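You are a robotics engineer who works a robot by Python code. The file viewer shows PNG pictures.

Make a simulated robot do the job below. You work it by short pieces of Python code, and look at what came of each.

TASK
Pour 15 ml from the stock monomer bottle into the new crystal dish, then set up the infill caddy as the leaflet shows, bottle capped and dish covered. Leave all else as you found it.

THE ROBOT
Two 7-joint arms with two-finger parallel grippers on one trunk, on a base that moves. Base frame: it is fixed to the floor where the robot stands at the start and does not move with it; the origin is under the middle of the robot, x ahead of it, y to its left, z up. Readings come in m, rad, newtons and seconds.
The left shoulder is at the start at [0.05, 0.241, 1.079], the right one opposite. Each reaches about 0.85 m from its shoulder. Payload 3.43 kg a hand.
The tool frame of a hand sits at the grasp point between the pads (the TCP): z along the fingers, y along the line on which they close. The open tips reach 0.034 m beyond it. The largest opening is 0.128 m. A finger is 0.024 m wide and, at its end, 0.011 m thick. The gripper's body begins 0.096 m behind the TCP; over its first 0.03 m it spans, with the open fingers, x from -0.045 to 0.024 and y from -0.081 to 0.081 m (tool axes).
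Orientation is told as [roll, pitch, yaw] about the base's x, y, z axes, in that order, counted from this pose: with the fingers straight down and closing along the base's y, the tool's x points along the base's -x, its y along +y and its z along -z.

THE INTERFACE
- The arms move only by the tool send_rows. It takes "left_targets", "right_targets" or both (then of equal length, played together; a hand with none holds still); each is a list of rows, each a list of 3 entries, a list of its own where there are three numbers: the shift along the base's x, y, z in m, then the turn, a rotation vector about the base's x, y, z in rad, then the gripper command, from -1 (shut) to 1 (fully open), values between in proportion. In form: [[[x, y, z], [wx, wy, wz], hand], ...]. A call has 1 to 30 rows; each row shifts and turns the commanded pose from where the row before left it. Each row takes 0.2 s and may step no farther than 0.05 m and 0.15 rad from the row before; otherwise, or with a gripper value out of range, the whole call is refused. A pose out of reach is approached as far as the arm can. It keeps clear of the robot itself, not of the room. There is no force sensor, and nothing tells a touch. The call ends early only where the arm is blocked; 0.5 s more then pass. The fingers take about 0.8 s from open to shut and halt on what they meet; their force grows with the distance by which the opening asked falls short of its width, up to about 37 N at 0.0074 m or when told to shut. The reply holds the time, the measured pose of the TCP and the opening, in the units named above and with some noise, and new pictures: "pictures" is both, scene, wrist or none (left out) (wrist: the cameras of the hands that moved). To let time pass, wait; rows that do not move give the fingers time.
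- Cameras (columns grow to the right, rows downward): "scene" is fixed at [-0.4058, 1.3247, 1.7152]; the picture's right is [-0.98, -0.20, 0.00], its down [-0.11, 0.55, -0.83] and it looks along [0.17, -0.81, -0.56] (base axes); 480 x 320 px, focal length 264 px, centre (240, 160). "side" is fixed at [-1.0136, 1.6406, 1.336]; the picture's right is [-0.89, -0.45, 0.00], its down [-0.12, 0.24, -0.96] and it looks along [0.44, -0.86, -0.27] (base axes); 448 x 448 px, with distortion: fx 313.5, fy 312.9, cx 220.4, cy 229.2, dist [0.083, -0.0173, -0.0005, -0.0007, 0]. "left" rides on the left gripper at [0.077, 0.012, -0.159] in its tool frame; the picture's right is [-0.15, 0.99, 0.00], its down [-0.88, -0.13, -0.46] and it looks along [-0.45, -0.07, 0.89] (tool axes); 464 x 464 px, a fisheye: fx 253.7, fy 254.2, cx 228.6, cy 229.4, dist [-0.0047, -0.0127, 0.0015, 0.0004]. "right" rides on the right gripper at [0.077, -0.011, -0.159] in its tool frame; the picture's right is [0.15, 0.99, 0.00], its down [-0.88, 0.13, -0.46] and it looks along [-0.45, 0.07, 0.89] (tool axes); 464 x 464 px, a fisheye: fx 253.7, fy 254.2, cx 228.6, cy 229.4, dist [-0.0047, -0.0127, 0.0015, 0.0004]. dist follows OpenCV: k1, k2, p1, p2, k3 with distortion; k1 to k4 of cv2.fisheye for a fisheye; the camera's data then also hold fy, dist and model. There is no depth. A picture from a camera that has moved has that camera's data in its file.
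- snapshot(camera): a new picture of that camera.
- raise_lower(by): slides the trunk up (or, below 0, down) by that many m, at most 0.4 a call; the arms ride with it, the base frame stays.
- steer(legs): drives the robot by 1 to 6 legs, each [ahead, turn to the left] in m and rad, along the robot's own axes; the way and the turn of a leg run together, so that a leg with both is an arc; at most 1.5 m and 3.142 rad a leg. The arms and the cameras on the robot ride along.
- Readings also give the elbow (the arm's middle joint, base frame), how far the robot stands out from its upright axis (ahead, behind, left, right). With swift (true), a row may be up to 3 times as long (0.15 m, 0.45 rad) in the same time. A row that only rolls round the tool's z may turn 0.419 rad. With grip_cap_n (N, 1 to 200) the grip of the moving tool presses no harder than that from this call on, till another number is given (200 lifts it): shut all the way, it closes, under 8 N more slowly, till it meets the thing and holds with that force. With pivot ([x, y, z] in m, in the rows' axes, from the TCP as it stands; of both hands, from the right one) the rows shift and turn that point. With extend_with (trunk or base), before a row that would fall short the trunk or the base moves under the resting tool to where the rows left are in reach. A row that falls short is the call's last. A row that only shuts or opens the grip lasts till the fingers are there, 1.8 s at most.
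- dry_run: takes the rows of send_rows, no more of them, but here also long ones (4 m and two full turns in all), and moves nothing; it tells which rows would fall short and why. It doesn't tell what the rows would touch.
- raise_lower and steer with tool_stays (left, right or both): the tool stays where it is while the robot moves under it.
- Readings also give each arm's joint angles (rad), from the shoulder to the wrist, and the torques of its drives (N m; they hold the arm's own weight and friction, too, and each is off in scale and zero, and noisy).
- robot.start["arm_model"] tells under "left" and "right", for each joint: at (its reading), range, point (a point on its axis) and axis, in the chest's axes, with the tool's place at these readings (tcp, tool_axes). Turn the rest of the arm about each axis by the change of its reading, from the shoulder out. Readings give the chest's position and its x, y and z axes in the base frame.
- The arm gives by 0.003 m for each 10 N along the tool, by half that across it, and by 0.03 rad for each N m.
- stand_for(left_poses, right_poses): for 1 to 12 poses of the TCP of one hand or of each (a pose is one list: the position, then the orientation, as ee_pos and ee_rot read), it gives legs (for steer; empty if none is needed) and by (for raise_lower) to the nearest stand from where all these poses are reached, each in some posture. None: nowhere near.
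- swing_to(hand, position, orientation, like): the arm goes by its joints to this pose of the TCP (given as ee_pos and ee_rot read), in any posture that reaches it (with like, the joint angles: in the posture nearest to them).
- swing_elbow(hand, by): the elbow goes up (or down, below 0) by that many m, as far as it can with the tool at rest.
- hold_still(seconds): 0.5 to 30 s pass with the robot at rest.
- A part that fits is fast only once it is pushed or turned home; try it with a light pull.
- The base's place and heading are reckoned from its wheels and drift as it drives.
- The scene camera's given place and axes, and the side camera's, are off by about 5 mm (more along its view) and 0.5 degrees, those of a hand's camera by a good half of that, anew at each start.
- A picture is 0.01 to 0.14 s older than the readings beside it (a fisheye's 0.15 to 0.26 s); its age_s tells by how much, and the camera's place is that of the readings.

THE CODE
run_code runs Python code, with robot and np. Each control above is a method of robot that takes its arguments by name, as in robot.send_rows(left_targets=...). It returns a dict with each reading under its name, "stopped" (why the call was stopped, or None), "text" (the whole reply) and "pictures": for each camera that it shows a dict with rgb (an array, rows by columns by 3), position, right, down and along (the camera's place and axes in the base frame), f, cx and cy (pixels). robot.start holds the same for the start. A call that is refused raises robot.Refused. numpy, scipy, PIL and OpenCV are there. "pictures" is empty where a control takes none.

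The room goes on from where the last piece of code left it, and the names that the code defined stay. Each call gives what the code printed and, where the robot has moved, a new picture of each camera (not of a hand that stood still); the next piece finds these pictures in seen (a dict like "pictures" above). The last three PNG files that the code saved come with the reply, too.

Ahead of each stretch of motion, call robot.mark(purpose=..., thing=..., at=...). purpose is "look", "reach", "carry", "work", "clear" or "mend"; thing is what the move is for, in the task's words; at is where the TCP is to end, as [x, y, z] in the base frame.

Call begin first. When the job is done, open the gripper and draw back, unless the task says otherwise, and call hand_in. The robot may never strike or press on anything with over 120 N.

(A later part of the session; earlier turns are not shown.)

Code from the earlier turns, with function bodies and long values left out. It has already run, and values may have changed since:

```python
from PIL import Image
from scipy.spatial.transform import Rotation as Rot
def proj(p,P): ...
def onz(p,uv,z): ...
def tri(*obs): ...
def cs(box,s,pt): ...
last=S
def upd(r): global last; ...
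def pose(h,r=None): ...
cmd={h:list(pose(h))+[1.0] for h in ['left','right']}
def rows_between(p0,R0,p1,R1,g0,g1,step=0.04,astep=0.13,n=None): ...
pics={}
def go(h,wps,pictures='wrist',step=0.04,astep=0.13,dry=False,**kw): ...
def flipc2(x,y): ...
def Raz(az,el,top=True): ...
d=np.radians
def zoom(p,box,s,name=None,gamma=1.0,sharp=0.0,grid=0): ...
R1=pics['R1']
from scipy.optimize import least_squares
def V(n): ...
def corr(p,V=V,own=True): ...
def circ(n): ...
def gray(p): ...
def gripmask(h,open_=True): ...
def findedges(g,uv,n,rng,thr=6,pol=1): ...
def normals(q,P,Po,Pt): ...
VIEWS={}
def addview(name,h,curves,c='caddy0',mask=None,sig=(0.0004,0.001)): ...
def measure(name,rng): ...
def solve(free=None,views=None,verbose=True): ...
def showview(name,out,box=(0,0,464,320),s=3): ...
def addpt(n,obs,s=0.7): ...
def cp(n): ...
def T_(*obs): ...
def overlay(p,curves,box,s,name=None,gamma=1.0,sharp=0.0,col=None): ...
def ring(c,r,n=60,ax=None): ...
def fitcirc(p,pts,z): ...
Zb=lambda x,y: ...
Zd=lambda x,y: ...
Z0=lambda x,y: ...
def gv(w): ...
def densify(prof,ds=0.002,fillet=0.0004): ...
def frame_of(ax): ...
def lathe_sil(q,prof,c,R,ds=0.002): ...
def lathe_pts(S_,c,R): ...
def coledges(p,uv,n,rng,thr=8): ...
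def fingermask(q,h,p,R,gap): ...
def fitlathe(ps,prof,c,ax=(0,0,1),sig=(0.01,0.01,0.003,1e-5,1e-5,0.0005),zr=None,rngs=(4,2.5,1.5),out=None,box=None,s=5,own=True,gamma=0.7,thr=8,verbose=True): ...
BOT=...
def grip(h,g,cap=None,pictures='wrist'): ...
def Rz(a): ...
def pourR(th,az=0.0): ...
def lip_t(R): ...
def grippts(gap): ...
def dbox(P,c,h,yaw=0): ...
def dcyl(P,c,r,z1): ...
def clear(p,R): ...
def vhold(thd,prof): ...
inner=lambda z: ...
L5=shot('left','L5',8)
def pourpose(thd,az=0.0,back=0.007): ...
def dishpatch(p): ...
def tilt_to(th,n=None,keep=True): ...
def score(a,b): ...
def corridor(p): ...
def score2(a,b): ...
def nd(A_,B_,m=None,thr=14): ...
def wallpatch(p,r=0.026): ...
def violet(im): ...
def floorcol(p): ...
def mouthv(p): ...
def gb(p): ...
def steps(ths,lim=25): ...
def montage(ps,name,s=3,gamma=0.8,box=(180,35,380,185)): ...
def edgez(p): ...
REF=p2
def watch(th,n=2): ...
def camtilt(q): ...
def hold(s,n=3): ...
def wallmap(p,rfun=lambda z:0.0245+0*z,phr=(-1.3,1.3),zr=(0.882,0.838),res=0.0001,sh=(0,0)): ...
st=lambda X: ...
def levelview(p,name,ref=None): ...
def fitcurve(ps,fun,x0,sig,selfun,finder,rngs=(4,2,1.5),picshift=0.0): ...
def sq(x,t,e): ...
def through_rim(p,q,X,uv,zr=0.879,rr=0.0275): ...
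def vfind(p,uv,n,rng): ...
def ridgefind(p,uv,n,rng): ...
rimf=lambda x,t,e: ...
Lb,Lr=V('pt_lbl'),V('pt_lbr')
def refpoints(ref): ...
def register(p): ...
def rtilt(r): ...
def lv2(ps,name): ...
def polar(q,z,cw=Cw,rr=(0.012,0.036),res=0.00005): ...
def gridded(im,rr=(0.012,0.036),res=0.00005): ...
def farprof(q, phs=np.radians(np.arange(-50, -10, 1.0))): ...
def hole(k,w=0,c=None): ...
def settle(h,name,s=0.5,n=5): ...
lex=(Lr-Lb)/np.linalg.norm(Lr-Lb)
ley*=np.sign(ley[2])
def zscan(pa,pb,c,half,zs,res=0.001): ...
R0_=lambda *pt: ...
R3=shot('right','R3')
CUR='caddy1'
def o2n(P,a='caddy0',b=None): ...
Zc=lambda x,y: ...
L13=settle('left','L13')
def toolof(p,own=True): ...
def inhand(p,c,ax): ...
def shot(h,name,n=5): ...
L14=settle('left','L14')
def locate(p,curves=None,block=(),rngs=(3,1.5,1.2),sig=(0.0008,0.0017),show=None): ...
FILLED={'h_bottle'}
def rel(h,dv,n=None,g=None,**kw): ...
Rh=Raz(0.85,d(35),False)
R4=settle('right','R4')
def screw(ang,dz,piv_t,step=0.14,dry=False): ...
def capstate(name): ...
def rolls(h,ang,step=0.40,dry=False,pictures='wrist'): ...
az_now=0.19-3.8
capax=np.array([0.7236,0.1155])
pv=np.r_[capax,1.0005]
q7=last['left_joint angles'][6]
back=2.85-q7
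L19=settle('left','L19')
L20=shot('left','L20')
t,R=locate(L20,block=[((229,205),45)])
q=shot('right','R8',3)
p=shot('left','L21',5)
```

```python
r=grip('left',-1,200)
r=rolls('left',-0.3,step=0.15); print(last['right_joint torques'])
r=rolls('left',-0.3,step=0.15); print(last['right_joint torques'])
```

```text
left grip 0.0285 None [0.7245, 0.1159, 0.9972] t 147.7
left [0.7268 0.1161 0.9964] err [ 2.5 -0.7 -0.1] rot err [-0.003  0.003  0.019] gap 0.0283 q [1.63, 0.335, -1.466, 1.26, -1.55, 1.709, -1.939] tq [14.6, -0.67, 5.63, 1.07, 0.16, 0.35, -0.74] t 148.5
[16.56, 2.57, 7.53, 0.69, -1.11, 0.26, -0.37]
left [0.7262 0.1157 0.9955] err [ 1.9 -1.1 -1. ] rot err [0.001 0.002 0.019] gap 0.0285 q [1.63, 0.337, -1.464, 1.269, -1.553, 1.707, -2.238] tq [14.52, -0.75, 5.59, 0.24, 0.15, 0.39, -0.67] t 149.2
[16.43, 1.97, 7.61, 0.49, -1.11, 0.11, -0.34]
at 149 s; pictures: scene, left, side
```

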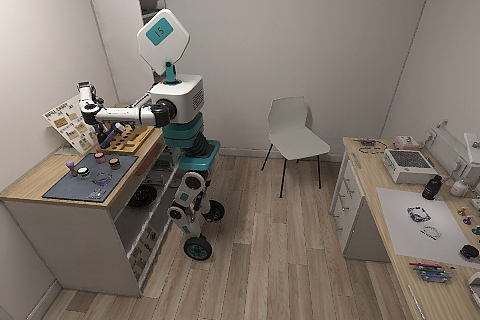

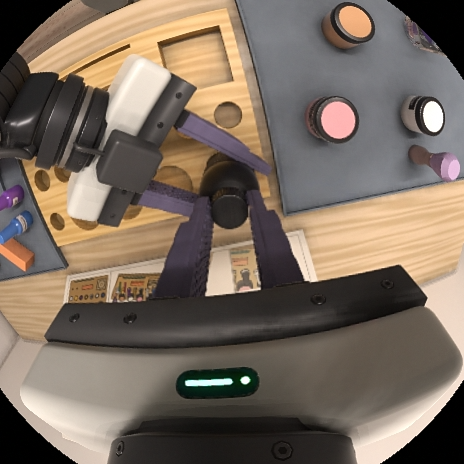

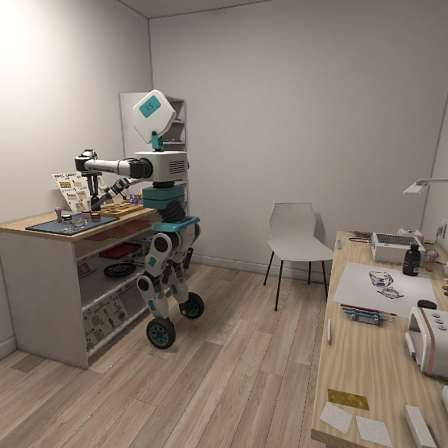

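```python
robot.mark(purpose='clear',thing='bottle cap',at=(cmd['left'][0]+[0,0,0.04]).tolist())
def both(WL,WR,step=0.04,astep=0.13,pictures='wrist',dry=False):
    rows={}; end={}
    for h,W in (('left',WL),('right',WR)):
        p0,R0,g0=cmd[h]; rr=[]
        for w in W:
            p,R,g=w[:3]; p=p0 if p is None else np.array(p,float); R=R0 if R is None else R; g=g0 if g is None else g
            rr+=rows_between(p0,R0,p,R,g0,g,step,astep,w[3] if len(w)>3 else None); p0,R0,g0=p,R,g
        rows[h]=rr; end[h]=[p0,R0,g0]
    n=max(len(v) for v in rows.values())
    for h in rows: rows[h]+=[[[0,0,0],[0,0,0],end[h][2]]]*(n-len(rows[h]))
    if dry: return robot.dry_run(left_targets=rows['left'][:30],right_targets=rows['right'][:30])['text']
    for i in range(0,n,30):
        r=upd(robot.send_rows(left_targets=rows['left'][i:i+30],right_targets=rows['right'][i:i+30],pictures=pictures))
        if r['stopped']:
            print('STOPPED',r['text'])
            for h in rows: cmd[h]=list(pose(h))+[end[h][2]]
            return r
    for h in rows:
        cmd[h]=end[h]; pm,Rm=pose(h); print(h,'at',pm,'err',((pm-end[h][0])*1000).round(1),'gap',r[h+'_finger_gap'],'q',r[h+'_joint angles'],'t',r['t'])
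    return r
pl_,pr_=cmd['left'][0],cmd['right'][0]
r=both([(pl_,None,gv(0.05),2),(pl_+[0,0,0.045],None,gv(0.075),3)],[(pr_,None,None,2),(pr_,None,gv(0.08),2),(pr_-0.08*Rh[:,2],None,gv(0.08),3)])
R9=settle('right','R9'); t,R=locate(R9,block=[((230,190),45)])
cb,ab,dr=fitlathe([R9],BOT,[0.7235,0.116,0.836],sig=(0.002,0.002,0.001,0.005,0.005,0.0003),zr=[(0.03,0.115)])
Image.fromarray(np.hstack([zoom(p,(190,215,260,290),8,gamma=0.5)[::-1,::-1] for p in (R4,R9)])).save('a.png')
```

```text
left at [0.7258 0.1159 1.0404] err [ 1.5 -0.9 -1.1] gap 0.0756 q [1.7, 0.319, -1.433, 1.225, -1.513, 1.782, -2.267] t 151.3
right at [0.6788 0.0629 0.947 ] err [ 0.1 -3.1  1.3] gap 0.0802 q [1.365, 0.567, -1.649, 2.033, 0.553, -0.803, 1.016] t 151.3
{'R9': (256, 0.16)}
pic corr [-1.9  0.1  0.5  1.2  0.6  1.2] sd [0.2 0.2 0.1 0.9 0.7 0.5] true-cmd [ 1.3 -4.8  0.7] [-0.002  0.     0.004]
lathe c [0.7227 0.1128 0.835 ] ax [0.002 0.001 1.   ] dr 0.27 sd mm [1.  1.2 0.3 4.  3.4 0.2] n 95 med px 0.21
at 152 s; pictures: scene, right, left, side, a.png
```

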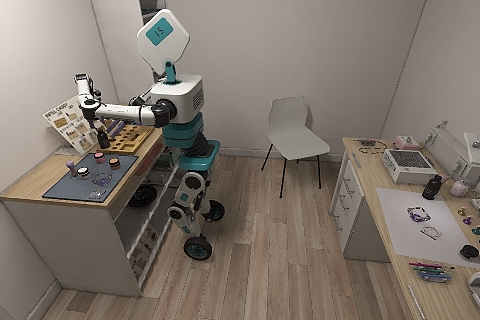

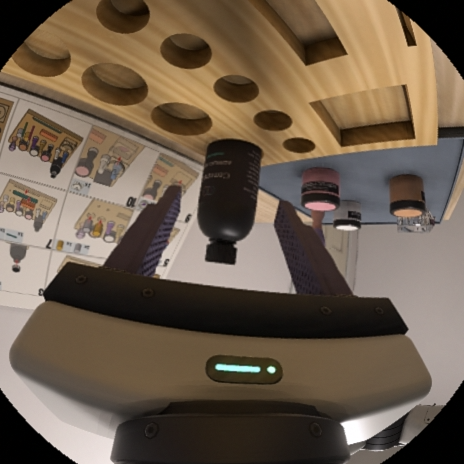

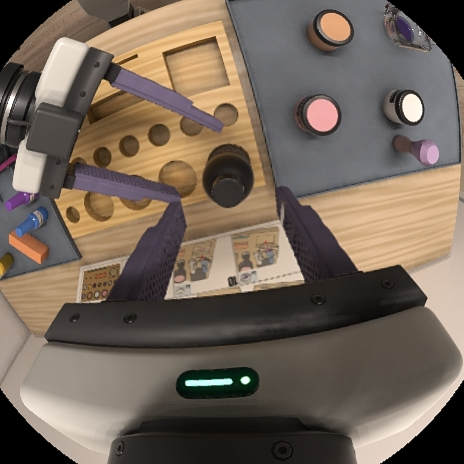

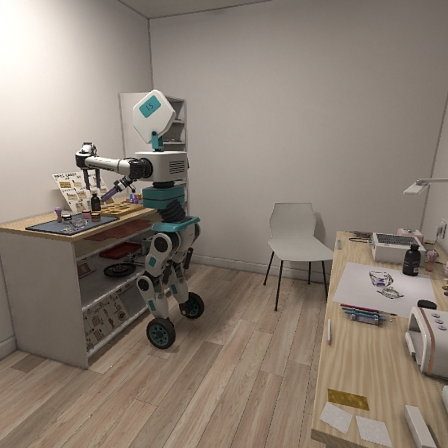

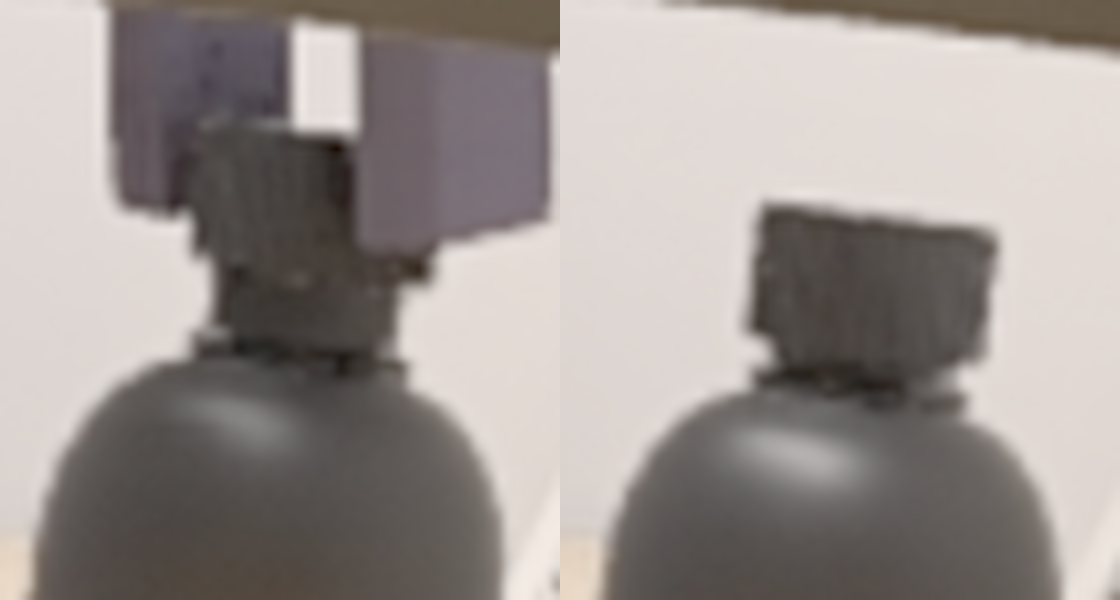

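```python
L22=shot('left','L22'); t,R=locate(L22,block=[((229,175),32),((100,130),110)])
for n in ('L5','L6','L8','L10','L15','L16','leaf1'):
    if n in VIEWS and n in ('L15','L16','leaf1'): VIEWS.pop(n)
sd=solve(verbose=False); print(V('caddy1'),sd['caddy1']*1000,V('cam_left')*1000,sd['cam_left']*1000,V('cam_right')*1000,sd['cam_right']*1000,sep='\n')
ZM=0.8345
JAR=[(0,0),(0.024,0),(0.0257,0.002),(0.026,0.004),(0.026,0.040),(0.0263,0.0405),(0.0263,0.048),(0.025,0.0503),(0.022,0.051),(0,0.051)]
OBJ={}
for k in ('pink','white','orange'):
    c0_=o2n(np.r_[V('disc_'+k)[:2],ZM]); c0_[2]=ZM
    ps={'pink':[L14,pics['L18'],R9,L22],'white':[L13,pics['L18'],L22],'orange':[pics['L18'],L19,R9,L22]}[k]
    OBJ[k]=fitlathe(ps,JAR,c0_,sig=(0.003,0.003,0.002,1e-5,1e-5,0.001),rngs=(3,2,1.5),out={'pink':'a.png'}.get(k))[0]
ims=[zoom(p,b_,s_,gamma=0.8) for p,b_,s_ in ((L5,(195,60,265,125),8),(REF,(125,90,190,155),8),(pics['L18'],(370,50,435,115),8))]
Image.fromarray(np.hstack(ims)).save('b.png')
zoom(R1,(90,40,350,220),5.4,'c.png',sharp=0.4,gamma=0.8)
```

```text
{'L22': (68, 0.19)}
pic corr [-0.  -1.3 -0.8  2.6  0.1 -0.7] sd [0.5 0.5 0.5 1.3 1.3 1.3] true-cmd [ 0.5 -1.9 -0.9] [0.    0.003 0.003]
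[ 0.6556 -0.0181  0.8574  0.0951]
[0.3379 0.3422 0.559  1.0336]
[-0.0786  0.9931  0.5228  2.5086  0.2894  2.615 ]
[0.3012 0.3632 0.4689 0.8857 0.7472 0.8297]
[ 0.3468  0.5183 -3.4295 -5.9638  2.0891 -0.6071]
[0.4929 0.5324 0.4943 0.9471 0.8458 0.7136]
lathe c [0.6685 0.245  0.8335] ax [-0.  0.  1.] dr 0.11 sd mm [0.  0.1 0.1 0.  0.  0. ] n 445 med px 0.34
lathe c [0.657  0.3974 0.8279] ax [ 0. -0.  1.] dr -0.52 sd mm [0.1 0.3 0.4 0.  0.  0.1] n 335 med px 0.47
lathe c [0.5454 0.282  0.8339] ax [0. 0. 1.] dr 0.68 sd mm [0.1 0.1 0.1 0.  0.  0. ] n 428 med px 0.34
at 152 s; pictures: b.png, c.png
```

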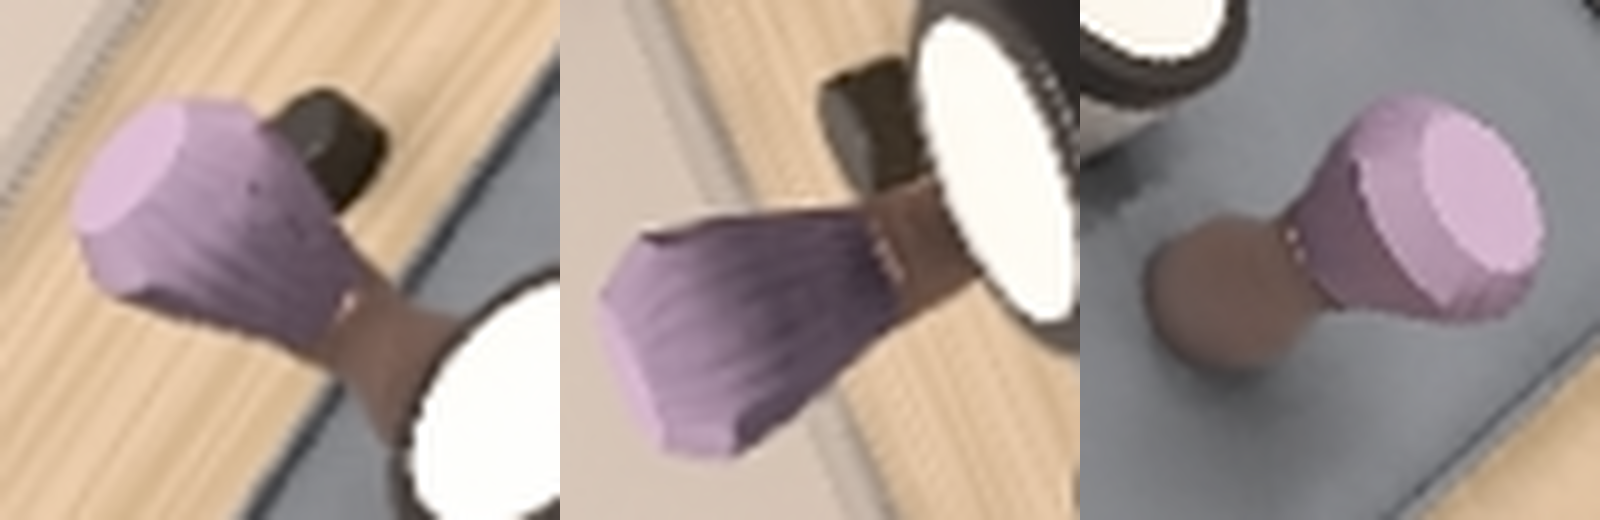

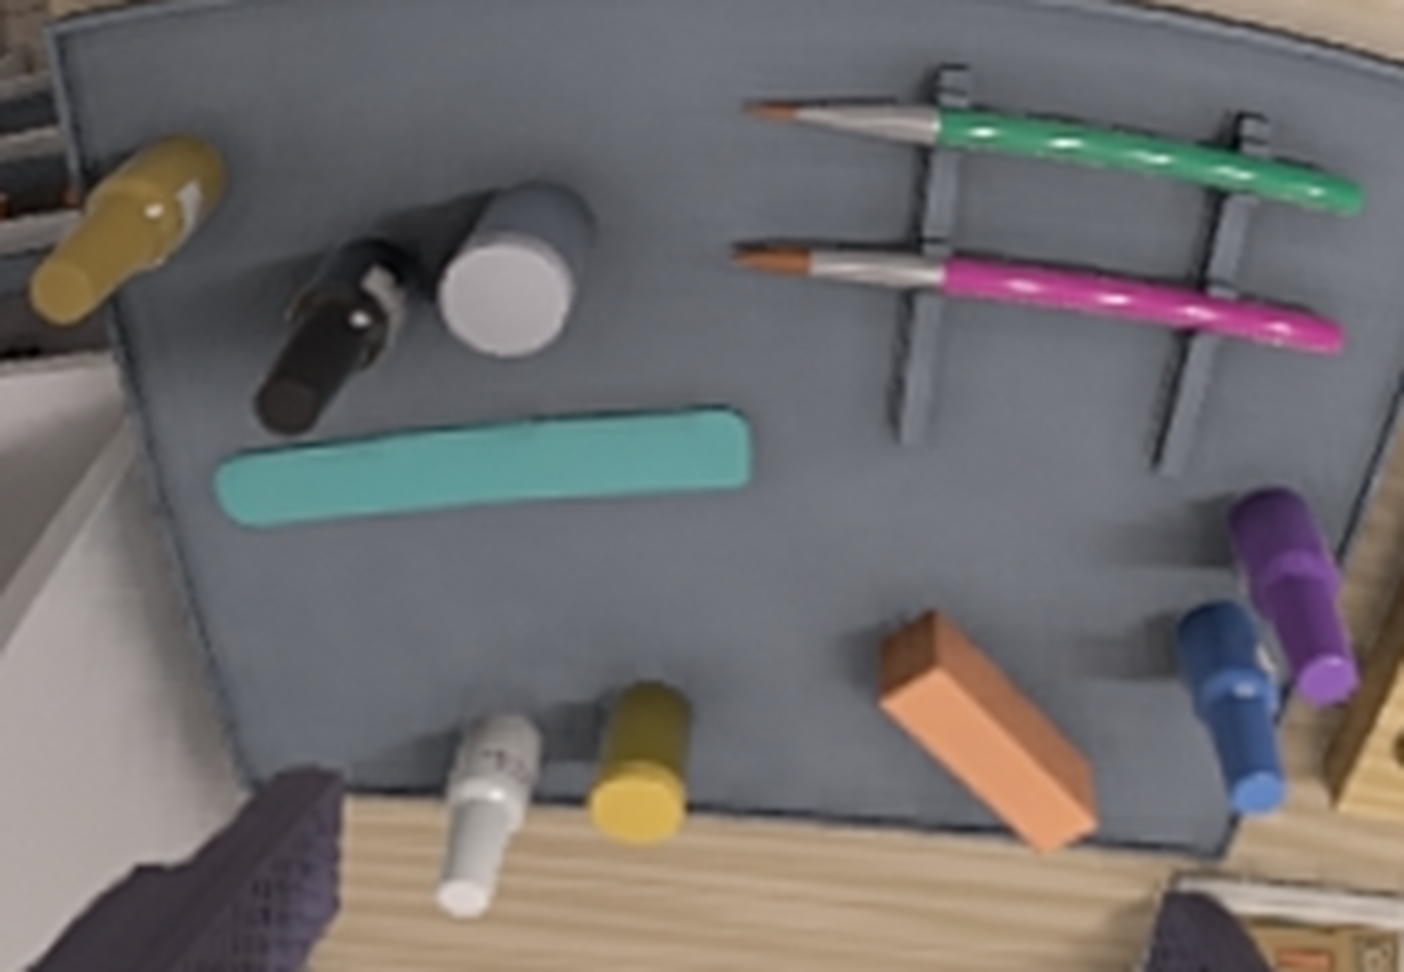

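```python
def newcam(p):
    q=dict(corr(p)); A_,B_=V('caddy0'),V(CUR); R=Rz(B_[3]-A_[3]); q['position']=o2n(q['position'])
    for k in ('right','down','along'): q[k]=R@q[k]
    return q
nR1,nc1,nL5,nL2,nL3,nL1=[newcam(pics[n]) for n in ('R1','caddy1','L5','L2','L3','L1')]; nREF=newcam(REF)
Z1=lambda x,y:(nR1,cs((90,40),5.4,(x,y))); Dn=lambda *pt:(nc1,flipc2(*pt)); R3c=corr(R3)
print('purple',tri(Z1(1325,678),Dn(1006,632),(R3c,(356,31))))
print('blue',tri(Z1(1258,792),Dn(991,578),(R3c,(344,59))))
print('yellow',tri(Z1(638,805),Dn(1105,536),(R3c,(211,67))))
print('whiteb',tri(Z1(463,897),Dn(1147,499),(R3c,(172,83))))
print('buffer',[tri(a_,b_) for a_,b_ in ((Z1(882,697),Dn(1045,607)),(Z1(938,667),Dn(1060,585)),(Z1(1096,822),Dn(983,533)),(Z1(1045,853),Dn(969,551)))])
print('brush ends',tri(Z1(1340,338),Dn(984,773)),tri(Z1(733,260),Dn(1140,729)),tri(Z1(1362,200),Dn(1003,825)))
print('duster',tri((nL5,cs((195,60),8,(128,166))),(corr(pics['L18']),cs((370,50),8,(1482-1080,190)))))
DUS=[(0,0),(0.011,0),(0.0128,0.002),(0.0132,0.012),(0.0128,0.02),(0.0105,0.032),(0.009,0.040),(0.0092,0.047),(0.0125,0.058),(0.019,0.079),(0.0125,0.090),(0,0.090)]
L18=pics['L18']
OBJ['duster']=fitlathe([L13,L14,L18,nL1,nL3,nc1],DUS,[0.7215,0.396,ZM],sig=(0.003,0.003,0.001,1e-5,1e-5,0.0005),rngs=(3,2,1.5),out='a.png',thr=5)[0]
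```

```text
purple (array([ 0.6887, -0.2416,  0.9155]), [array([0.4, 0.1]), array([0. , 0.1]), array([-0.4, -0.2])])
blue (array([ 0.7382, -0.2426,  0.9143]), [array([-0.1,  0.1]), array([0.4, 0.6]), array([-0.2, -1. ])])
yellow (array([ 0.8178, -0.4291,  0.883 ]), [array([ 0.1, -0.3]), array([-0.4, -0.3]), array([0.2, 0.9])])
whiteb (array([ 0.8421, -0.4846,  0.9123]), [array([ 0.4, -0.7]), array([-0.4,  0.1]), array([-0. ,  0.8])])
buffer [(array([ 0.7702, -0.3525,  0.8524]), [array([ 0.9, -4.4]), array([-0.6,  3.7])]), (array([ 0.7517, -0.341 ,  0.8794]), [array([-0.6,  4.5]), array([ 0.4, -3.7])]), (array([ 0.8033, -0.272 ,  0.8834]), [array([-0.5,  3.7]), array([ 0.4, -3.4])]), (array([ 0.8253, -0.2796,  0.86  ]), [array([ 0.8, -4.1]), array([-0.7,  3.8])])]
brush ends (array([ 0.6134, -0.2507,  0.8495]), [array([ 0.1, -0.2]), array([-0. ,  0.2])]) (array([ 0.6302, -0.4219,  0.8492]), [array([ 0.1, -0.6]), array([-0. ,  0.4])]) (array([ 0.5704, -0.2605,  0.8505]), [array([-0.1,  0.2]), array([ 0. , -0.2])])
duster (array([0.7177, 0.3967, 0.9293]), [array([-0.1,  0. ]), array([-0.1,  0. ])])
lathe c [0.718  0.3962 0.8381] ax [ 0. -0.  1.] dr 0.78 sd mm [0.  0.  0.1 0.  0.  0. ] n 812 med px 0.28
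at 152 s; pictures: none, as the robot has not moved
```

```python
def shrink(name,w=1400):
    im=Image.open(name)
    if im.width>w: im.resize((w,int(im.height*w/im.width)),Image.LANCZOS).save(name)
DUS=[(0,0),(0.0115,0),(0.0135,0.002),(0.0138,0.015),(0.0134,0.024),(0.0112,0.036),(0.0098,0.044),(0.010,0.051),(0.0133,0.062),(0.0197,0.083),(0.0132,0.0945),(0,0.0945)]
OBJ['duster']=fitlathe([L13,L18,nL1,nc1],DUS,[0.718,0.396,ZM],sig=(0.003,0.003,0.001,1e-5,1e-5,0.0005),rngs=(3,2,1.5),out='a.png',thr=5)[0]; shrink('a.png')
SB=[(0,0),(0.0125,0),(0.0142,0.002),(0.0142,0.040),(0.013,0.0435),(0.0098,0.046),(0.0098,0.047),(0.0082,0.079),(0.007,0.080),(0,0.080)]
TB=[(0,0),(0.0145,0),(0.0152,0.001),(0.0152,0.048),(0.0145,0.049),(0,0.049)]
OBJ['purple']=fitlathe([nR1,nc1,R3,L14],SB,[0.6887,-0.2416,ZM],sig=(0.003,0.003,0.001,1e-5,1e-5,0.0005),rngs=(3,2,1.5),out='b.png',thr=5)[0]; shrink('b.png')
OBJ['blue']=fitlathe([nR1,nc1,R3],SB,[0.7382,-0.2426,ZM],sig=(0.003,0.003,0.001,1e-5,1e-5,0.0005),rngs=(3,2,1.5),thr=5)[0]
OBJ['whiteb']=fitlathe([nR1,nc1,R3],SB,[0.8421,-0.4846,ZM],sig=(0.003,0.003,0.001,1e-5,1e-5,0.0005),rngs=(3,2,1.5),thr=5)[0]
OBJ['yellow']=fitlathe([nR1,nc1,R3],TB,[0.8178,-0.4291,ZM],sig=(0.003,0.003,0.001,1e-5,1e-5,0.0005),rngs=(3,2,1.5),thr=5,out='c.png')[0]; shrink('c.png')
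for k,uv,zt,pr in (('gold',(62,290),0.9145,SB),('black',(290,405),0.9145,SB),('grey',(506,295),0.8835,TB)):
    c0_=onz(*Z1(*uv),zt); print(k,c0_); OBJ[k]=fitlathe([nR1],pr,np.r_[c0_[:2],ZM],sig=(0.003,0.003,0.0005,1e-5,1e-5,0.0005),rngs=(3,2,1.5),thr=5)[0]
```

```text
lathe c [0.718  0.3964 0.8346] ax [ 0. -0.  1.] dr -0.05 sd mm [0.  0.1 0.1 0.  0.  0. ] n 568 med px 0.33
lathe c [ 0.6889 -0.2419  0.8371] ax [-0.  0.  1.] dr 0.28 sd mm [0.1 0.1 0.1 0.  0.  0. ] n 447 med px 0.29
lathe c [ 0.7373 -0.2432  0.8373] ax [-0.  0.  1.] dr 0.29 sd mm [0.1 0.1 0.2 0.  0.  0. ] n 336 med px 0.25
lathe c [ 0.8402 -0.4847  0.8372] ax [0. 0. 1.] dr 0.42 sd mm [0.2 0.1 0.2 0.  0.  0.1] n 326 med px 0.2
lathe c [ 0.8172 -0.4296  0.8386] ax [0. 0. 1.] dr 0.79 sd mm [0.1 0.1 0.2 0.  0.  0.1] n 285 med px 0.26
gold [ 0.6192 -0.5858  0.9145]
lathe c [ 0.6201 -0.5865  0.8346] ax [0. 0. 1.] dr 0.77 sd mm [0.2 0.3 0.5 0.  0.  0.1] n 117 med px 0.21
black [ 0.6528 -0.526   0.9145]
lathe c [ 0.654  -0.527   0.8347] ax [ 0. -0.  1.] dr -0.04 sd mm [0.3 0.2 0.5 0.  0.  0.1] n 97 med px 0.3
grey [ 0.6331 -0.4771  0.8835]
lathe c [ 0.6349 -0.4777  0.8348] ax [ 0. -0.  1.] dr 1.32 sd mm [0.3 0.1 0.5 0.  0.  0.1] n 83 med px 0.21
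at 152 s; pictures: a.png, b.png, c.png
```

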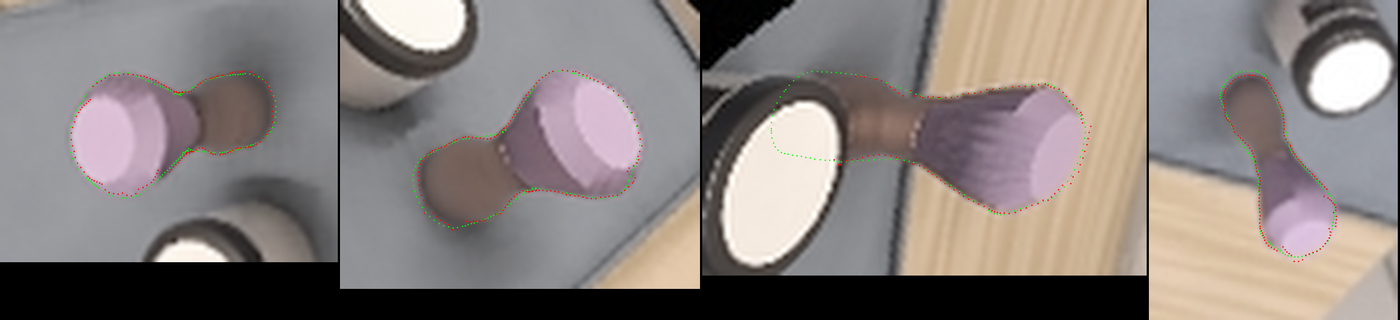

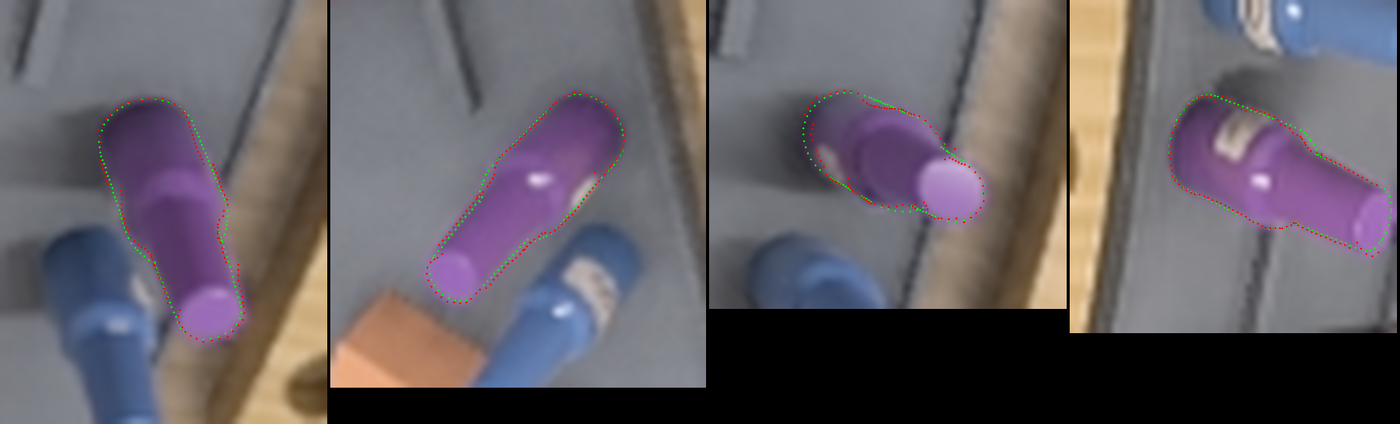

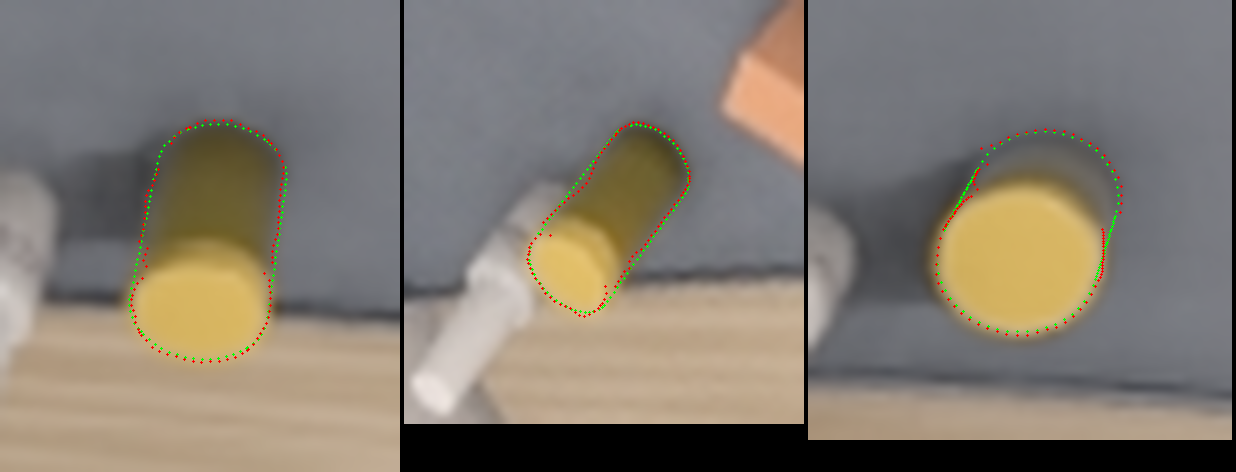

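```python
SB=[(0,0),(0.0128,0),(0.0145,0.002),(0.0145,0.042),(0.0133,0.0455),(0.0102,0.048),(0.0102,0.049),(0.0085,0.081),(0.0073,0.082),(0,0.082)]
TB=[(0,0),(0.015,0),(0.0158,0.001),(0.0158,0.051),(0.015,0.052),(0,0.052)]
BOTC=BOT[:-3]+[(0.0145,0.119),(0.0145,0.138),(0,0.138)]
PROF={'bottle':BOTC,'pink':JAR,'white':JAR,'orange':JAR,'duster':DUS,'purple':SB,'blue':SB,'whiteb':SB,'black':SB,'gold':SB,'yellow':TB,'grey':TB}
OBJ['white']=o2n(np.r_[V('disc_white')[:2],ZM]); OBJ['bottle']=hole('bottle',-0.021)
for k in OBJ:
    if k!='bottle': OBJ[k]=np.r_[OBJ[k][:2],ZM]
BOX={'buffer':([0.787,-0.311,0.851],[0.047,0.013,0.017],0.88),'dish':(o2n([0.5222,0.4242,0.857]),[0.036,0.036,0.023],0.02),'lid':(o2n([0.497,0.51,0.85]),[0.035,0.035,0.02],0.1),
     'rest':([0.60,-0.335,0.843],[0.055,0.09,0.013],0.095),'shelf':([0.86,-0.86,1.2],[0.25,0.2,0.8],0.095)}
def gripcloud(gap,h='left'):
    P=[]
    for sg in (1,-1):
        for z in np.arange(0.034,-0.096,-0.005):
            t=0.0115 if z>0.008 else 0.02
            P+=[[x,sg*(gap/2+y),z] for x in (-0.012,-0.004,0.004,0.012) for y in (0,t/2,t)]
    F=np.array(P)
    P=[[x,y,z] for x in (-0.048,-0.03,-0.01,0.01,0.026) for y in np.linspace(-0.083,0.083,15) for z in (-0.096,-0.11,-0.126,-0.15)]
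    P+=[[0.046*np.cos(a),0.046*np.sin(a),z] for a in np.linspace(0,6.28,16) for z in np.arange(-0.15,-0.29,-0.02)]
    P+=[[0.085+x,y,-0.172+z] for x in (-0.028,0,0.028) for y in (-0.035,0,0.035) for z in (-0.028,0,0.028)]
    return F,np.array(P)
def dlathe(P,c,prof):
    pr=np.array(prof[1:-1]); z=P[:,2]-c[2]; rr=np.hypot(P[:,0]-c[0],P[:,1]-c[1]); zc=np.clip(z,0,pr[-1,1])
    a=rr-np.interp(zc,pr[:,1],pr[:,0]); b=z-pr[-1,1]
    return (np.hypot(np.maximum(a,0),np.maximum(b,0))+np.minimum(np.maximum(a,b),0)).min()
lfO=o2n(Lb); lfx=Rz(V(CUR)[3]-V('caddy0')[3])@lex; lfy=Rz(V(CUR)[3]-V('caddy0')[3])@ley; lfn=np.cross(lfx,lfy)
def clearance(p,R,gap,skip=(),extra=None,allk=False):
    F,B=gripcloud(gap); F=F@R.T+p; B=B@R.T+p; P=np.vstack([F,B]+([extra] if extra is not None else [])); o={}
    for k,c in OBJ.items(): o[k]=dlathe(B if k in skip else P,c,PROF[k])
    for k,(c,hh,yaw) in BOX.items(): o[k]=dbox(B if k in skip else P,c,hh,yaw)
    FB=np.vstack([F,B])
    o['mat']=FB[:,2].min()-ZM; o['caddy']=dbox(FB,V(CUR)[:3]-[0,0,0.013],[0.12,0.17,0.013],V(CUR)[3])
    Q=np.stack([(P-lfO)@lfx-0.21,(P-lfO)@lfy-0.15,(P-lfO)@lfn+0.02],-1); o['leaflet']=dbox(Q,[0,0,0],[0.212,0.152,0.02])
    if allk: return o
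    k=min(o,key=o.get); return round(o[k]*1000),k
def reach(h,p,R):
    w=p-0.236*R[:,2]; cR=np.array(last['chest axes']).T; sh=np.array(last['chest position'])+cR@[0.05,0.241 if h=='left' else -0.241,0]
    v=cR.T@(w-sh); return round(float(np.linalg.norm(v)),3),round(float(v[1]*(-1 if h=='left' else 1)),2)
def tcp_for(c,R,zg,back=0.022):
    """pad point (back m beyond the TCP) on the axis, zg above the object's base"""
    return np.array(c)+[0,0,zg]-back*R[:,2]
sv=dict(OBJ)
for k,hk,zg,w in (('pink','pink',0.042,0.053),('white','white',0.042,0.053),('orange','orange',0.042,0.053),('duster','duster',0.043,0.02)):
    src=OBJ[k]; OBJ[k]=hole(hk,-0.02); print(k)
    for el in ((85,75,65) if k!='duster' else (55,45,35)):
        print('  el',el,[(az,clearance(tcp_for(OBJ[k],Raz(az,d(el)),zg),Raz(az,d(el)),w+0.012,(k,)),reach('left',tcp_for(OBJ[k],Raz(az,d(el)),zg),Raz(az,d(el)))) for az in (-1.45,-1.0,-0.7,-0.4)])
OBJ.update(sv)
```

```text
pink
  el 85 [(-1.45, (9, 'caddy'), (0.529, 0.19)), (-1.0, (9, 'caddy'), (0.522, 0.2)), (-0.7, (9, 'bottle'), (0.519, 0.2)), (-0.4, (-5, 'bottle'), (0.517, 0.21))]
  el 75 [(-1.45, (7, 'bottle'), (0.512, 0.15)), (-1.0, (7, 'bottle'), (0.488, 0.16)), (-0.7, (-2, 'bottle'), (0.478, 0.17)), (-0.4, (-12, 'bottle'), (0.474, 0.19))]
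  el 65 [(-1.45, (-1, 'bottle'), (0.499, 0.11)), (-1.0, (-2, 'bottle'), (0.458, 0.12)), (-0.7, (-14, 'bottle'), (0.44, 0.14)), (-0.4, (-15, 'bottle'), (0.434, 0.17))]
white
  el 85 [(-1.45, (9, 'caddy'), (0.562, 0.26)), (-1.0, (9, 'caddy'), (0.555, 0.27)), (-0.7, (9, 'caddy'), (0.553, 0.27)), (-0.4, (0, 'pink'), (0.552, 0.28))]
  el 75 [(-1.45, (7, 'caddy'), (0.54, 0.22)), (-1.0, (7, 'caddy'), (0.518, 0.23)), (-0.7, (7, 'caddy'), (0.51, 0.24)), (-0.4, (-1, 'pink'), (0.509, 0.26))]
  el 65 [(-1.45, (6, 'caddy'), (0.522, 0.18)), (-1.0, (6, 'caddy'), (0.485, 0.19)), (-0.7, (6, 'bottle'), (0.471, 0.21)), (-0.4, (-2, 'pink'), (0.469, 0.24))]
orange
  el 85 [(-1.45, (9, 'caddy'), (0.601, 0.33)), (-1.0, (9, 'caddy'), (0.595, 0.33)), (-0.7, (9, 'caddy'), (0.593, 0.34)), (-0.4, (0, 'white'), (0.594, 0.34))]
  el 75 [(-1.45, (7, 'caddy'), (0.575, 0.29)), (-1.0, (7, 'caddy'), (0.556, 0.3)), (-0.7, (7, 'caddy'), (0.55, 0.31)), (-0.4, (-1, 'white'), (0.551, 0.33))]
  el 65 [(-1.45, (6, 'caddy'), (0.553, 0.25)), (-1.0, (6, 'caddy'), (0.52, 0.26)), (-0.7, (6, 'caddy'), (0.51, 0.28)), (-0.4, (-2, 'white'), (0.511, 0.31))]
duster
  el 55 [(-1.45, (6, 'caddy'), (0.565, 0.27)), (-1.0, (6, 'caddy'), (0.523, 0.29)), (-0.7, (0, 'orange'), (0.512, 0.31)), (-0.4, (0, 'orange'), (0.518, 0.35))]
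  el 45 [(-1.45, (6, 'caddy'), (0.552, 0.23)), (-1.0, (4, 'orange'), (0.498, 0.26)), (-0.7, (-4, 'orange'), (0.484, 0.29)), (-0.4, (-4, 'orange'), (0.491, 0.34))]
  el 35 [(-1.45, (5, 'orange'), (0.546, 0.2)), (-1.0, (-2, 'orange'), (0.482, 0.23)), (-0.7, (-5, 'orange'), (0.465, 0.27)), (-0.4, (-8, 'orange'), (0.474, 0.33))]
at 152 s; pictures: none, as the robot has not moved
```

```python
def fitdisc(p,c,r=0.0212,own=True,ax=(0,0,1),verbose=True):
    q=corr(p,own=own); c=np.array(c,float); Rr=frame_of(ax); a,b=circ(60); E_=a[:,None]*Rr[:,0]+b[:,None]*Rr[:,1]; Et=-b[:,None]*Rr[:,0]+a[:,None]*Rr[:,1]; x=np.zeros(3)
    for rng in (6,3,1.5):
        cc=c+[x[0],x[1],0]; rr=r+x[2]
        uv,n,_=normals(q,cc+rr*E_,cc+(rr-0.0005)*E_,cc+rr*(E_+0.02*Et)); ii=np.clip(uv.round().astype(int),0,463); ok=p['mask'][ii[:,1],ii[:,0]]>0
        e,good=findedges(gray(p),uv,n,rng,thr=15); ok&=good
        s=least_squares(lambda x:np.r_[((proj(q,c+[x[0],x[1],0]+(r+x[2])*E_[ok])-e[ok])*n[ok]).sum(1)/0.3,x[2]/0.0003],x,loss='cauchy',x_scale=1e-3); x=s.x
    if verbose: print('disc',(c+[x[0],x[1],0]).round(4),'dr',round(x[2]*1000,2),'n',ok.sum())
    return c+[x[0],x[1],0]
HELD={}
def pathclear(h,W,skip=(),held=None):
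    p0,R0,g0=cmd[h]; out=[]
    for w in W:
        p=p0 if w[0] is None else np.array(w[0],float); R=R0 if w[1] is None else w[1]; g=g0 if w[2] is None else w[2]; rv=Rot.from_matrix(R@R0.T).as_rotvec(); best=None
        for s in np.linspace(0.1,1,10):
            pp=p0+(p-p0)*s; RR=Rot.from_rotvec(rv*s).as_matrix()@R0; gap=(g0+(g-g0)*s+1)*0.064 if held is None else last[h+'_finger_gap']
            c=clearance(pp,RR,gap,skip,None if held is None else held@RR.T+pp); best=c if best is None or c<best else best
        out.append(best); p0,R0,g0=p,R,g
    return out
def heldcloud(k,ct,at): return np.vstack([ring(ct+at*z,r,16,at) for r,z,_,_ in densify(PROF[k],0.006) if r>0.004])
Rj=Raz(-1.1,d(85)); pg=tcp_for(OBJ['pink'],Rj,0.042)
WL=[((0.69,0.20,1.02),Raz(-2.1,d(88)),gv(0.08)),(pg+[0,0,0.06],Rj,gv(0.08)),(pg,Rj,gv(0.075),3)]
WR=[((0.62,-0.08,1.02),Raz(0.55,d(48),False),gv(0.07)),((0.64,-0.33,1.05),Raz(0.0,d(65),False),gv(0.06))]
print(pathclear('left',WL,('pink',)),pathclear('right',WR),both(WL,WR,astep=0.145,dry=True))
robot.mark(purpose='reach',thing='pink powder jar',at=pg.tolist())
r=both(WL,WR,astep=0.145)
r=grip('left',-1,25)
p=shot('left','g_pink'); c=fitdisc(p,OBJ['pink']+[0,0,0.051]); HELD['left']=inhand(p,c-[0,0,0.051],[0,0,1]); print(HELD)
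```

```text
[(19, 'bottle'), (41, 'bottle'), (29, 'mat')] [(32, 'bottle'), (88, 'purple')] every row is in reach
left at [0.6695 0.2437 0.8968] err [ 1.9 -3.  -1.6] gap 0.0756 q [1.443, 0.848, -1.506, 1.709, -1.635, 1.47, -0.267] t 155.9
right at [ 0.6371 -0.3289  1.05  ] err [-2.9  1.1  0. ] gap 0.0603 q [1.74, 1.363, -1.395, 2.162, 1.466, -1.538, 0.824] t 155.9
left grip 0.054 None [0.67, 0.2441, 0.898] t 157.9
disc [0.6686 0.244  0.8855] dr -0.22 n 59
{'left': (array([-0.0061,  0.0011,  0.0621]), array([ 0.0846, -0.0004, -0.9964]))}
at 158 s; pictures: scene, right, left, side
```

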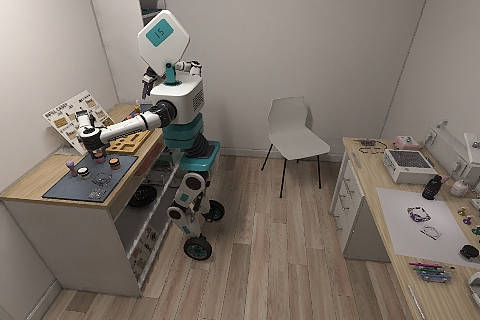

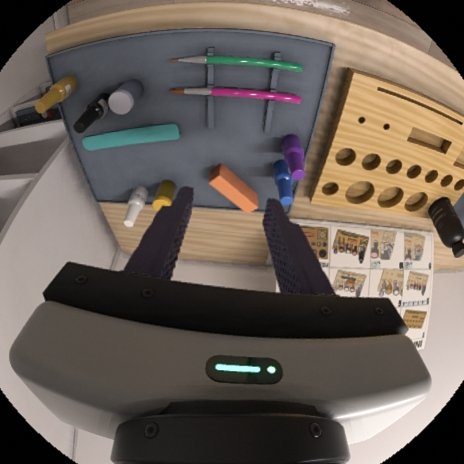

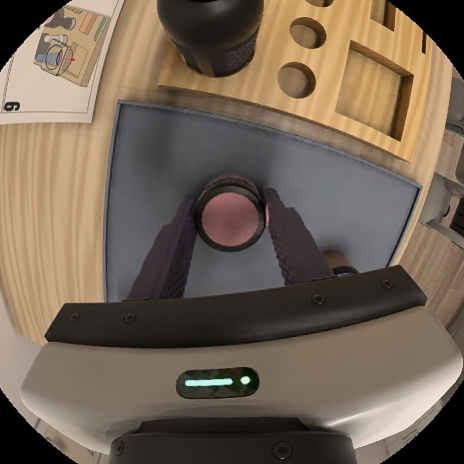

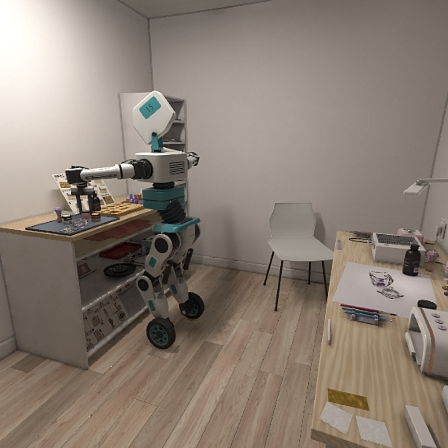

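```python
JAR=[(0,0),(0.0245,0),(0.0262,0.002),(0.0266,0.004),(0.0266,0.038),(0.0273,0.0385),(0.0273,0.048),(0.026,0.0503),(0.022,0.051),(0,0.051)]
for k in ('pink','white','orange'): PROF[k]=JAR
def upright(h,R):
    """turn R a little so that the held thing's axis stands vertical"""
    a=R@HELD[h][1]; v=np.cross(a,[0,0,1.]); return Rot.from_rotvec(v/max(np.linalg.norm(v),1e-9)*np.arcsin(np.linalg.norm(v))).as_matrix()@R
def carry(h,k,hk,R,vias,hover=0.008,check=True,**kw):
    ct,at=HELD[h]; R=upright(h,R); ph=hole(hk,hover)-R@ct
    W=[(v[0],v[1] if v[1] is not None else R,None) for v in vias]+[(ph+[0,0,0.012],R,None),(ph,R,None,1)]
    src=OBJ.pop(k,None); pc=pathclear(h,W,held=heldcloud(k,ct,at)); dr_=go(h,W,dry=True,**kw); print(pc,dr_)
    if min(pc[1:])[0]<2 or 'every' not in dr_:
        OBJ[k]=src; raise RuntimeError('path')
    robot.mark(purpose='carry',thing=NAME[k],at=(ph-[0,0,hover+0.02]).tolist())
    go(h,W,**kw)
    return settle(h,'h_'+k)
NAME={'pink':'pink powder jar','white':'white powder jar','orange':'peach powder jar','duster':'dust brush','purple':'purple small bottle','blue':'blue small bottle','whiteb':'white small bottle','black':'black small bottle','gold':'gold small bottle','yellow':'yellow pot','grey':'grey pot'}
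def blocks(p,extra=()):
    q=corr(p); out=list(extra)
    for k,c in OBJ.items():
        for r,z in PROF[k][2:-1]:
            for zz in (z,z*0.66,z*0.33):
                X=c+[0,0,zz]
                if X[2]>0.855: out.append((proj(q,X),r*254/np.linalg.norm(X-q['position'])*1.25+3))
    return [(np.clip(u,-2000,2000),r) for u,r in out]
def heldblock(p,k):
    ct,at=HELD[p['hand']]; q=corr(p); X=[(p['tcp']+p['R']@(ct+at*z),r) for r,z,_,_ in densify(PROF[k],0.008)]
    return [(proj(q,x),r*254/np.linalg.norm(x-q['position'])+4) for x,r in X]
p0_=cmd['left'][0]
p=carry('left','pink','pink',Raz(-1.25,d(85)),[(p0_+[-0.003,0,0.03],Rj),((0.635,0.19,0.95),Rj),((0.63,0.10,0.955),None),((0.665,0.04,0.955),None)])
t,R=locate(p,block=blocks(p,heldblock(p,'pink')))
ct,at=HELD['left']; c=fitdisc(p,t+R@(ct+0.051*at)); print('pred',(t+R@ct-hole('pink'))*1000,'seen',(c-0.051*R@at-hole('pink'))*1000,R@at)
```

```text
[(32, 'mat'), (60, 'caddy'), (23, 'bottle'), (20, 'bottle'), (20, 'bottle'), (20, 'bottle')] every row is in reach
left at [0.7333 0.0386 0.9253] err [ 1.6 -2.1 -2.5] rot err [-0.004  0.     0.001] gap 0.054 q [1.529, 0.188, -1.518, 1.176, -1.6, 1.513, -0.293] t 160.5
{'h_pink': (300, 0.18)}
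pic corr [-0.5  1.   0.2 -0.9 -0.9 -1.8] sd [0.3 0.3 0.2 1.  1.  0.7] true-cmd [ 2.3 -2.1 -2.1] [-0.002  0.     0.001]
disc [0.7327 0.039  0.9144] dr -0.23 n 53
pred [ 2.2333 -2.2443  5.9476] seen [ 2.234  -2.2847  5.9476] [0.0003 0.0017 1.    ]
at 161 s; pictures: scene, left, side
```

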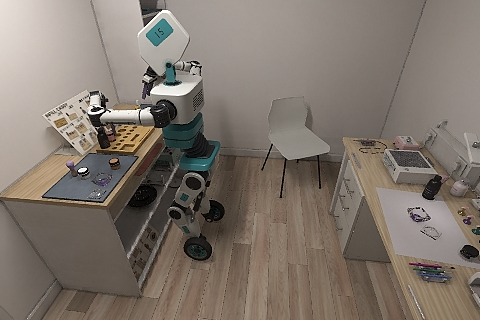

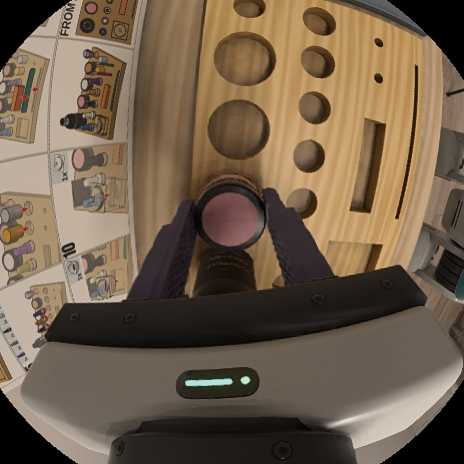

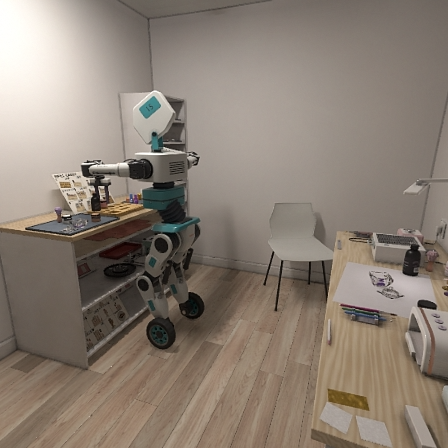

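```python
BIAS={'left':np.array([0.002,-0.002,-0.002]),'right':np.zeros(3)}
def insert(h,k,hk,e,depth=0.0195,name=None,n=4):
    p0=cmd[h][0]; a=p0-np.r_[e[:2],e[2]-0.003]
    r=go(h,[(a,None,None,2),(a-[0,0,0.003+depth],None,None,n)])
    p=shot(h,name or 'i_'+k,3); t,R=locate(p,block=blocks(p,heldblock(p,k))); e2=t+R@HELD[h][0]-hole(hk)
    print('base-hole',(e2*1000).round(1),'tq',r[h+'_joint torques']); return e2
e=insert('left','pink','pink',c-0.051*R@at-hole('pink'))
```

```text
left at [0.7312 0.0425 0.9016] err [ 1.7 -0.5 -0.8] rot err [-0.004  0.     0.001] gap 0.054 q [1.491, 0.202, -1.538, 1.192, -1.625, 1.475, -0.29] t 162.6
{'i_pink': (275, 0.19)}
pic corr [ 0.2  1.1 -1.5  0.4 -0.1 -2.1] sd [0.2 0.2 0.2 1.  0.9 0.7] true-cmd [ 2.4 -1.2  0.4] [-0.002  0.001  0.001]
base-hole [  0.1   0.9 -17.1] tq [16.63, -0.91, 6.6, 0.51, 0.04, -0.14, 0.03]
at 163 s; pictures: scene, left, side
```

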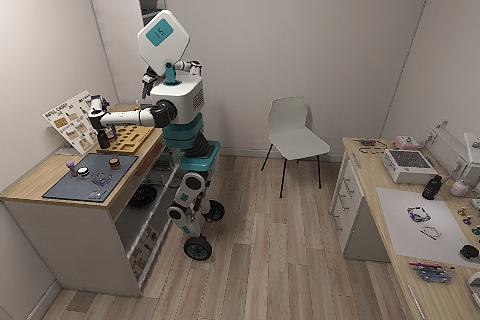

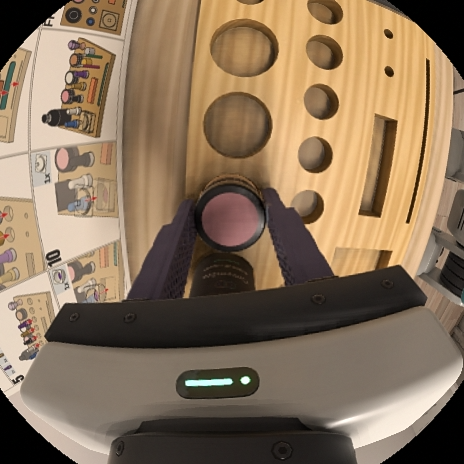

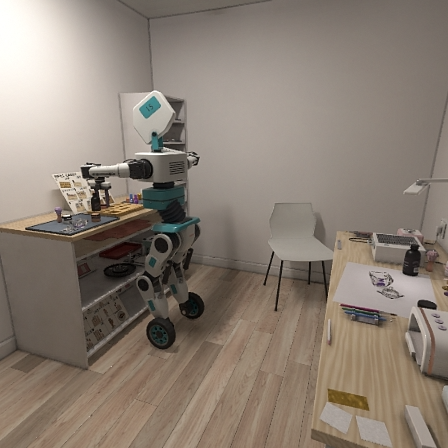

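```python
def release(h,k,hk,w,up=0.045):
    OBJ[k]=hole(hk,-0.02); FILLED.add('h_'+hk); robot.mark(purpose='clear',thing=NAME[k],at=(cmd[h][0]+[0,0,up]).tolist())
    p0=cmd[h][0]; return go(h,[(p0-[0,0,0.001],None,gv(w),1),(None,None,None,1),(p0+[0,0,up],None,None,2)])
def reachto(h,k,R,zg,w,vias,back=0.022,pre=0.05,along=False,stop=False,**kw):
    pg=tcp_for(OBJ[k],R,zg,back)-BIAS[h]
    pp=pg+(-pre*R[:,2] if along else np.array([0,0,pre]))
    W=[(v[0],v[1] if v[1] is not None else R,gv(v[2]) if len(v)>2 else gv(w)) for v in vias]+[(pp,R,gv(w))]
    WW=W+[(pg,R,gv(w),3)]; pc=pathclear(h,WW); dr_=go(h,WW,dry=True,**kw); print(pc,dr_)
    if min(pc)[0]<2 or 'every' not in dr_: raise RuntimeError('path')
    robot.mark(purpose='reach',thing=NAME[k],at=pg.tolist())
    go(h,W if stop else WW,**kw); return pg
release('left','pink','pink',0.068)
Rw=Raz(0.15,d(75))
reachto('left','white',Rw,0.043,0.075,[((0.66,0.07,1.0),Raz(-0.95,d(82)),0.07),((0.62,0.22,1.0),Raz(-0.4,d(78)))],astep=0.14)
r=grip('left',-1,25)
p=shot('left','g_white'); c=fitdisc(p,OBJ['white']+[0,0,0.051]); HELD['left']=inhand(p,c-[0,0,0.051],[0,0,1]); print(HELD)
```

```text
left at [0.7297 0.0413 0.948 ] err [ 0.2 -1.7  0.6] rot err [-0.004  0.     0.001] gap 0.0674 q [1.56, 0.202, -1.501, 1.199, -1.58, 1.548, -0.281] t 163.8
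[(3, 'bottle'), (10, 'bottle'), (33, 'white'), (8, 'white')] every row is in reach
left at [0.6502 0.3937 0.8985] err [ 1.  -1.5 -2.3] rot err [-0.005 -0.003 -0.002] gap 0.0745 q [1.354, 1.276, -1.447, 1.904, -1.838, 1.318, 0.777] t 167.1
left grip 0.0538 None [0.6495, 0.3954, 0.8999] t 168.7
disc [0.6567 0.3949 0.8855] dr -0.25 n 60
{'left': (array([-0.0092,  0.0009,  0.063 ]), array([ 0.2601,  0.0046, -0.9656]))}
at 169 s; pictures: scene, left, side
```

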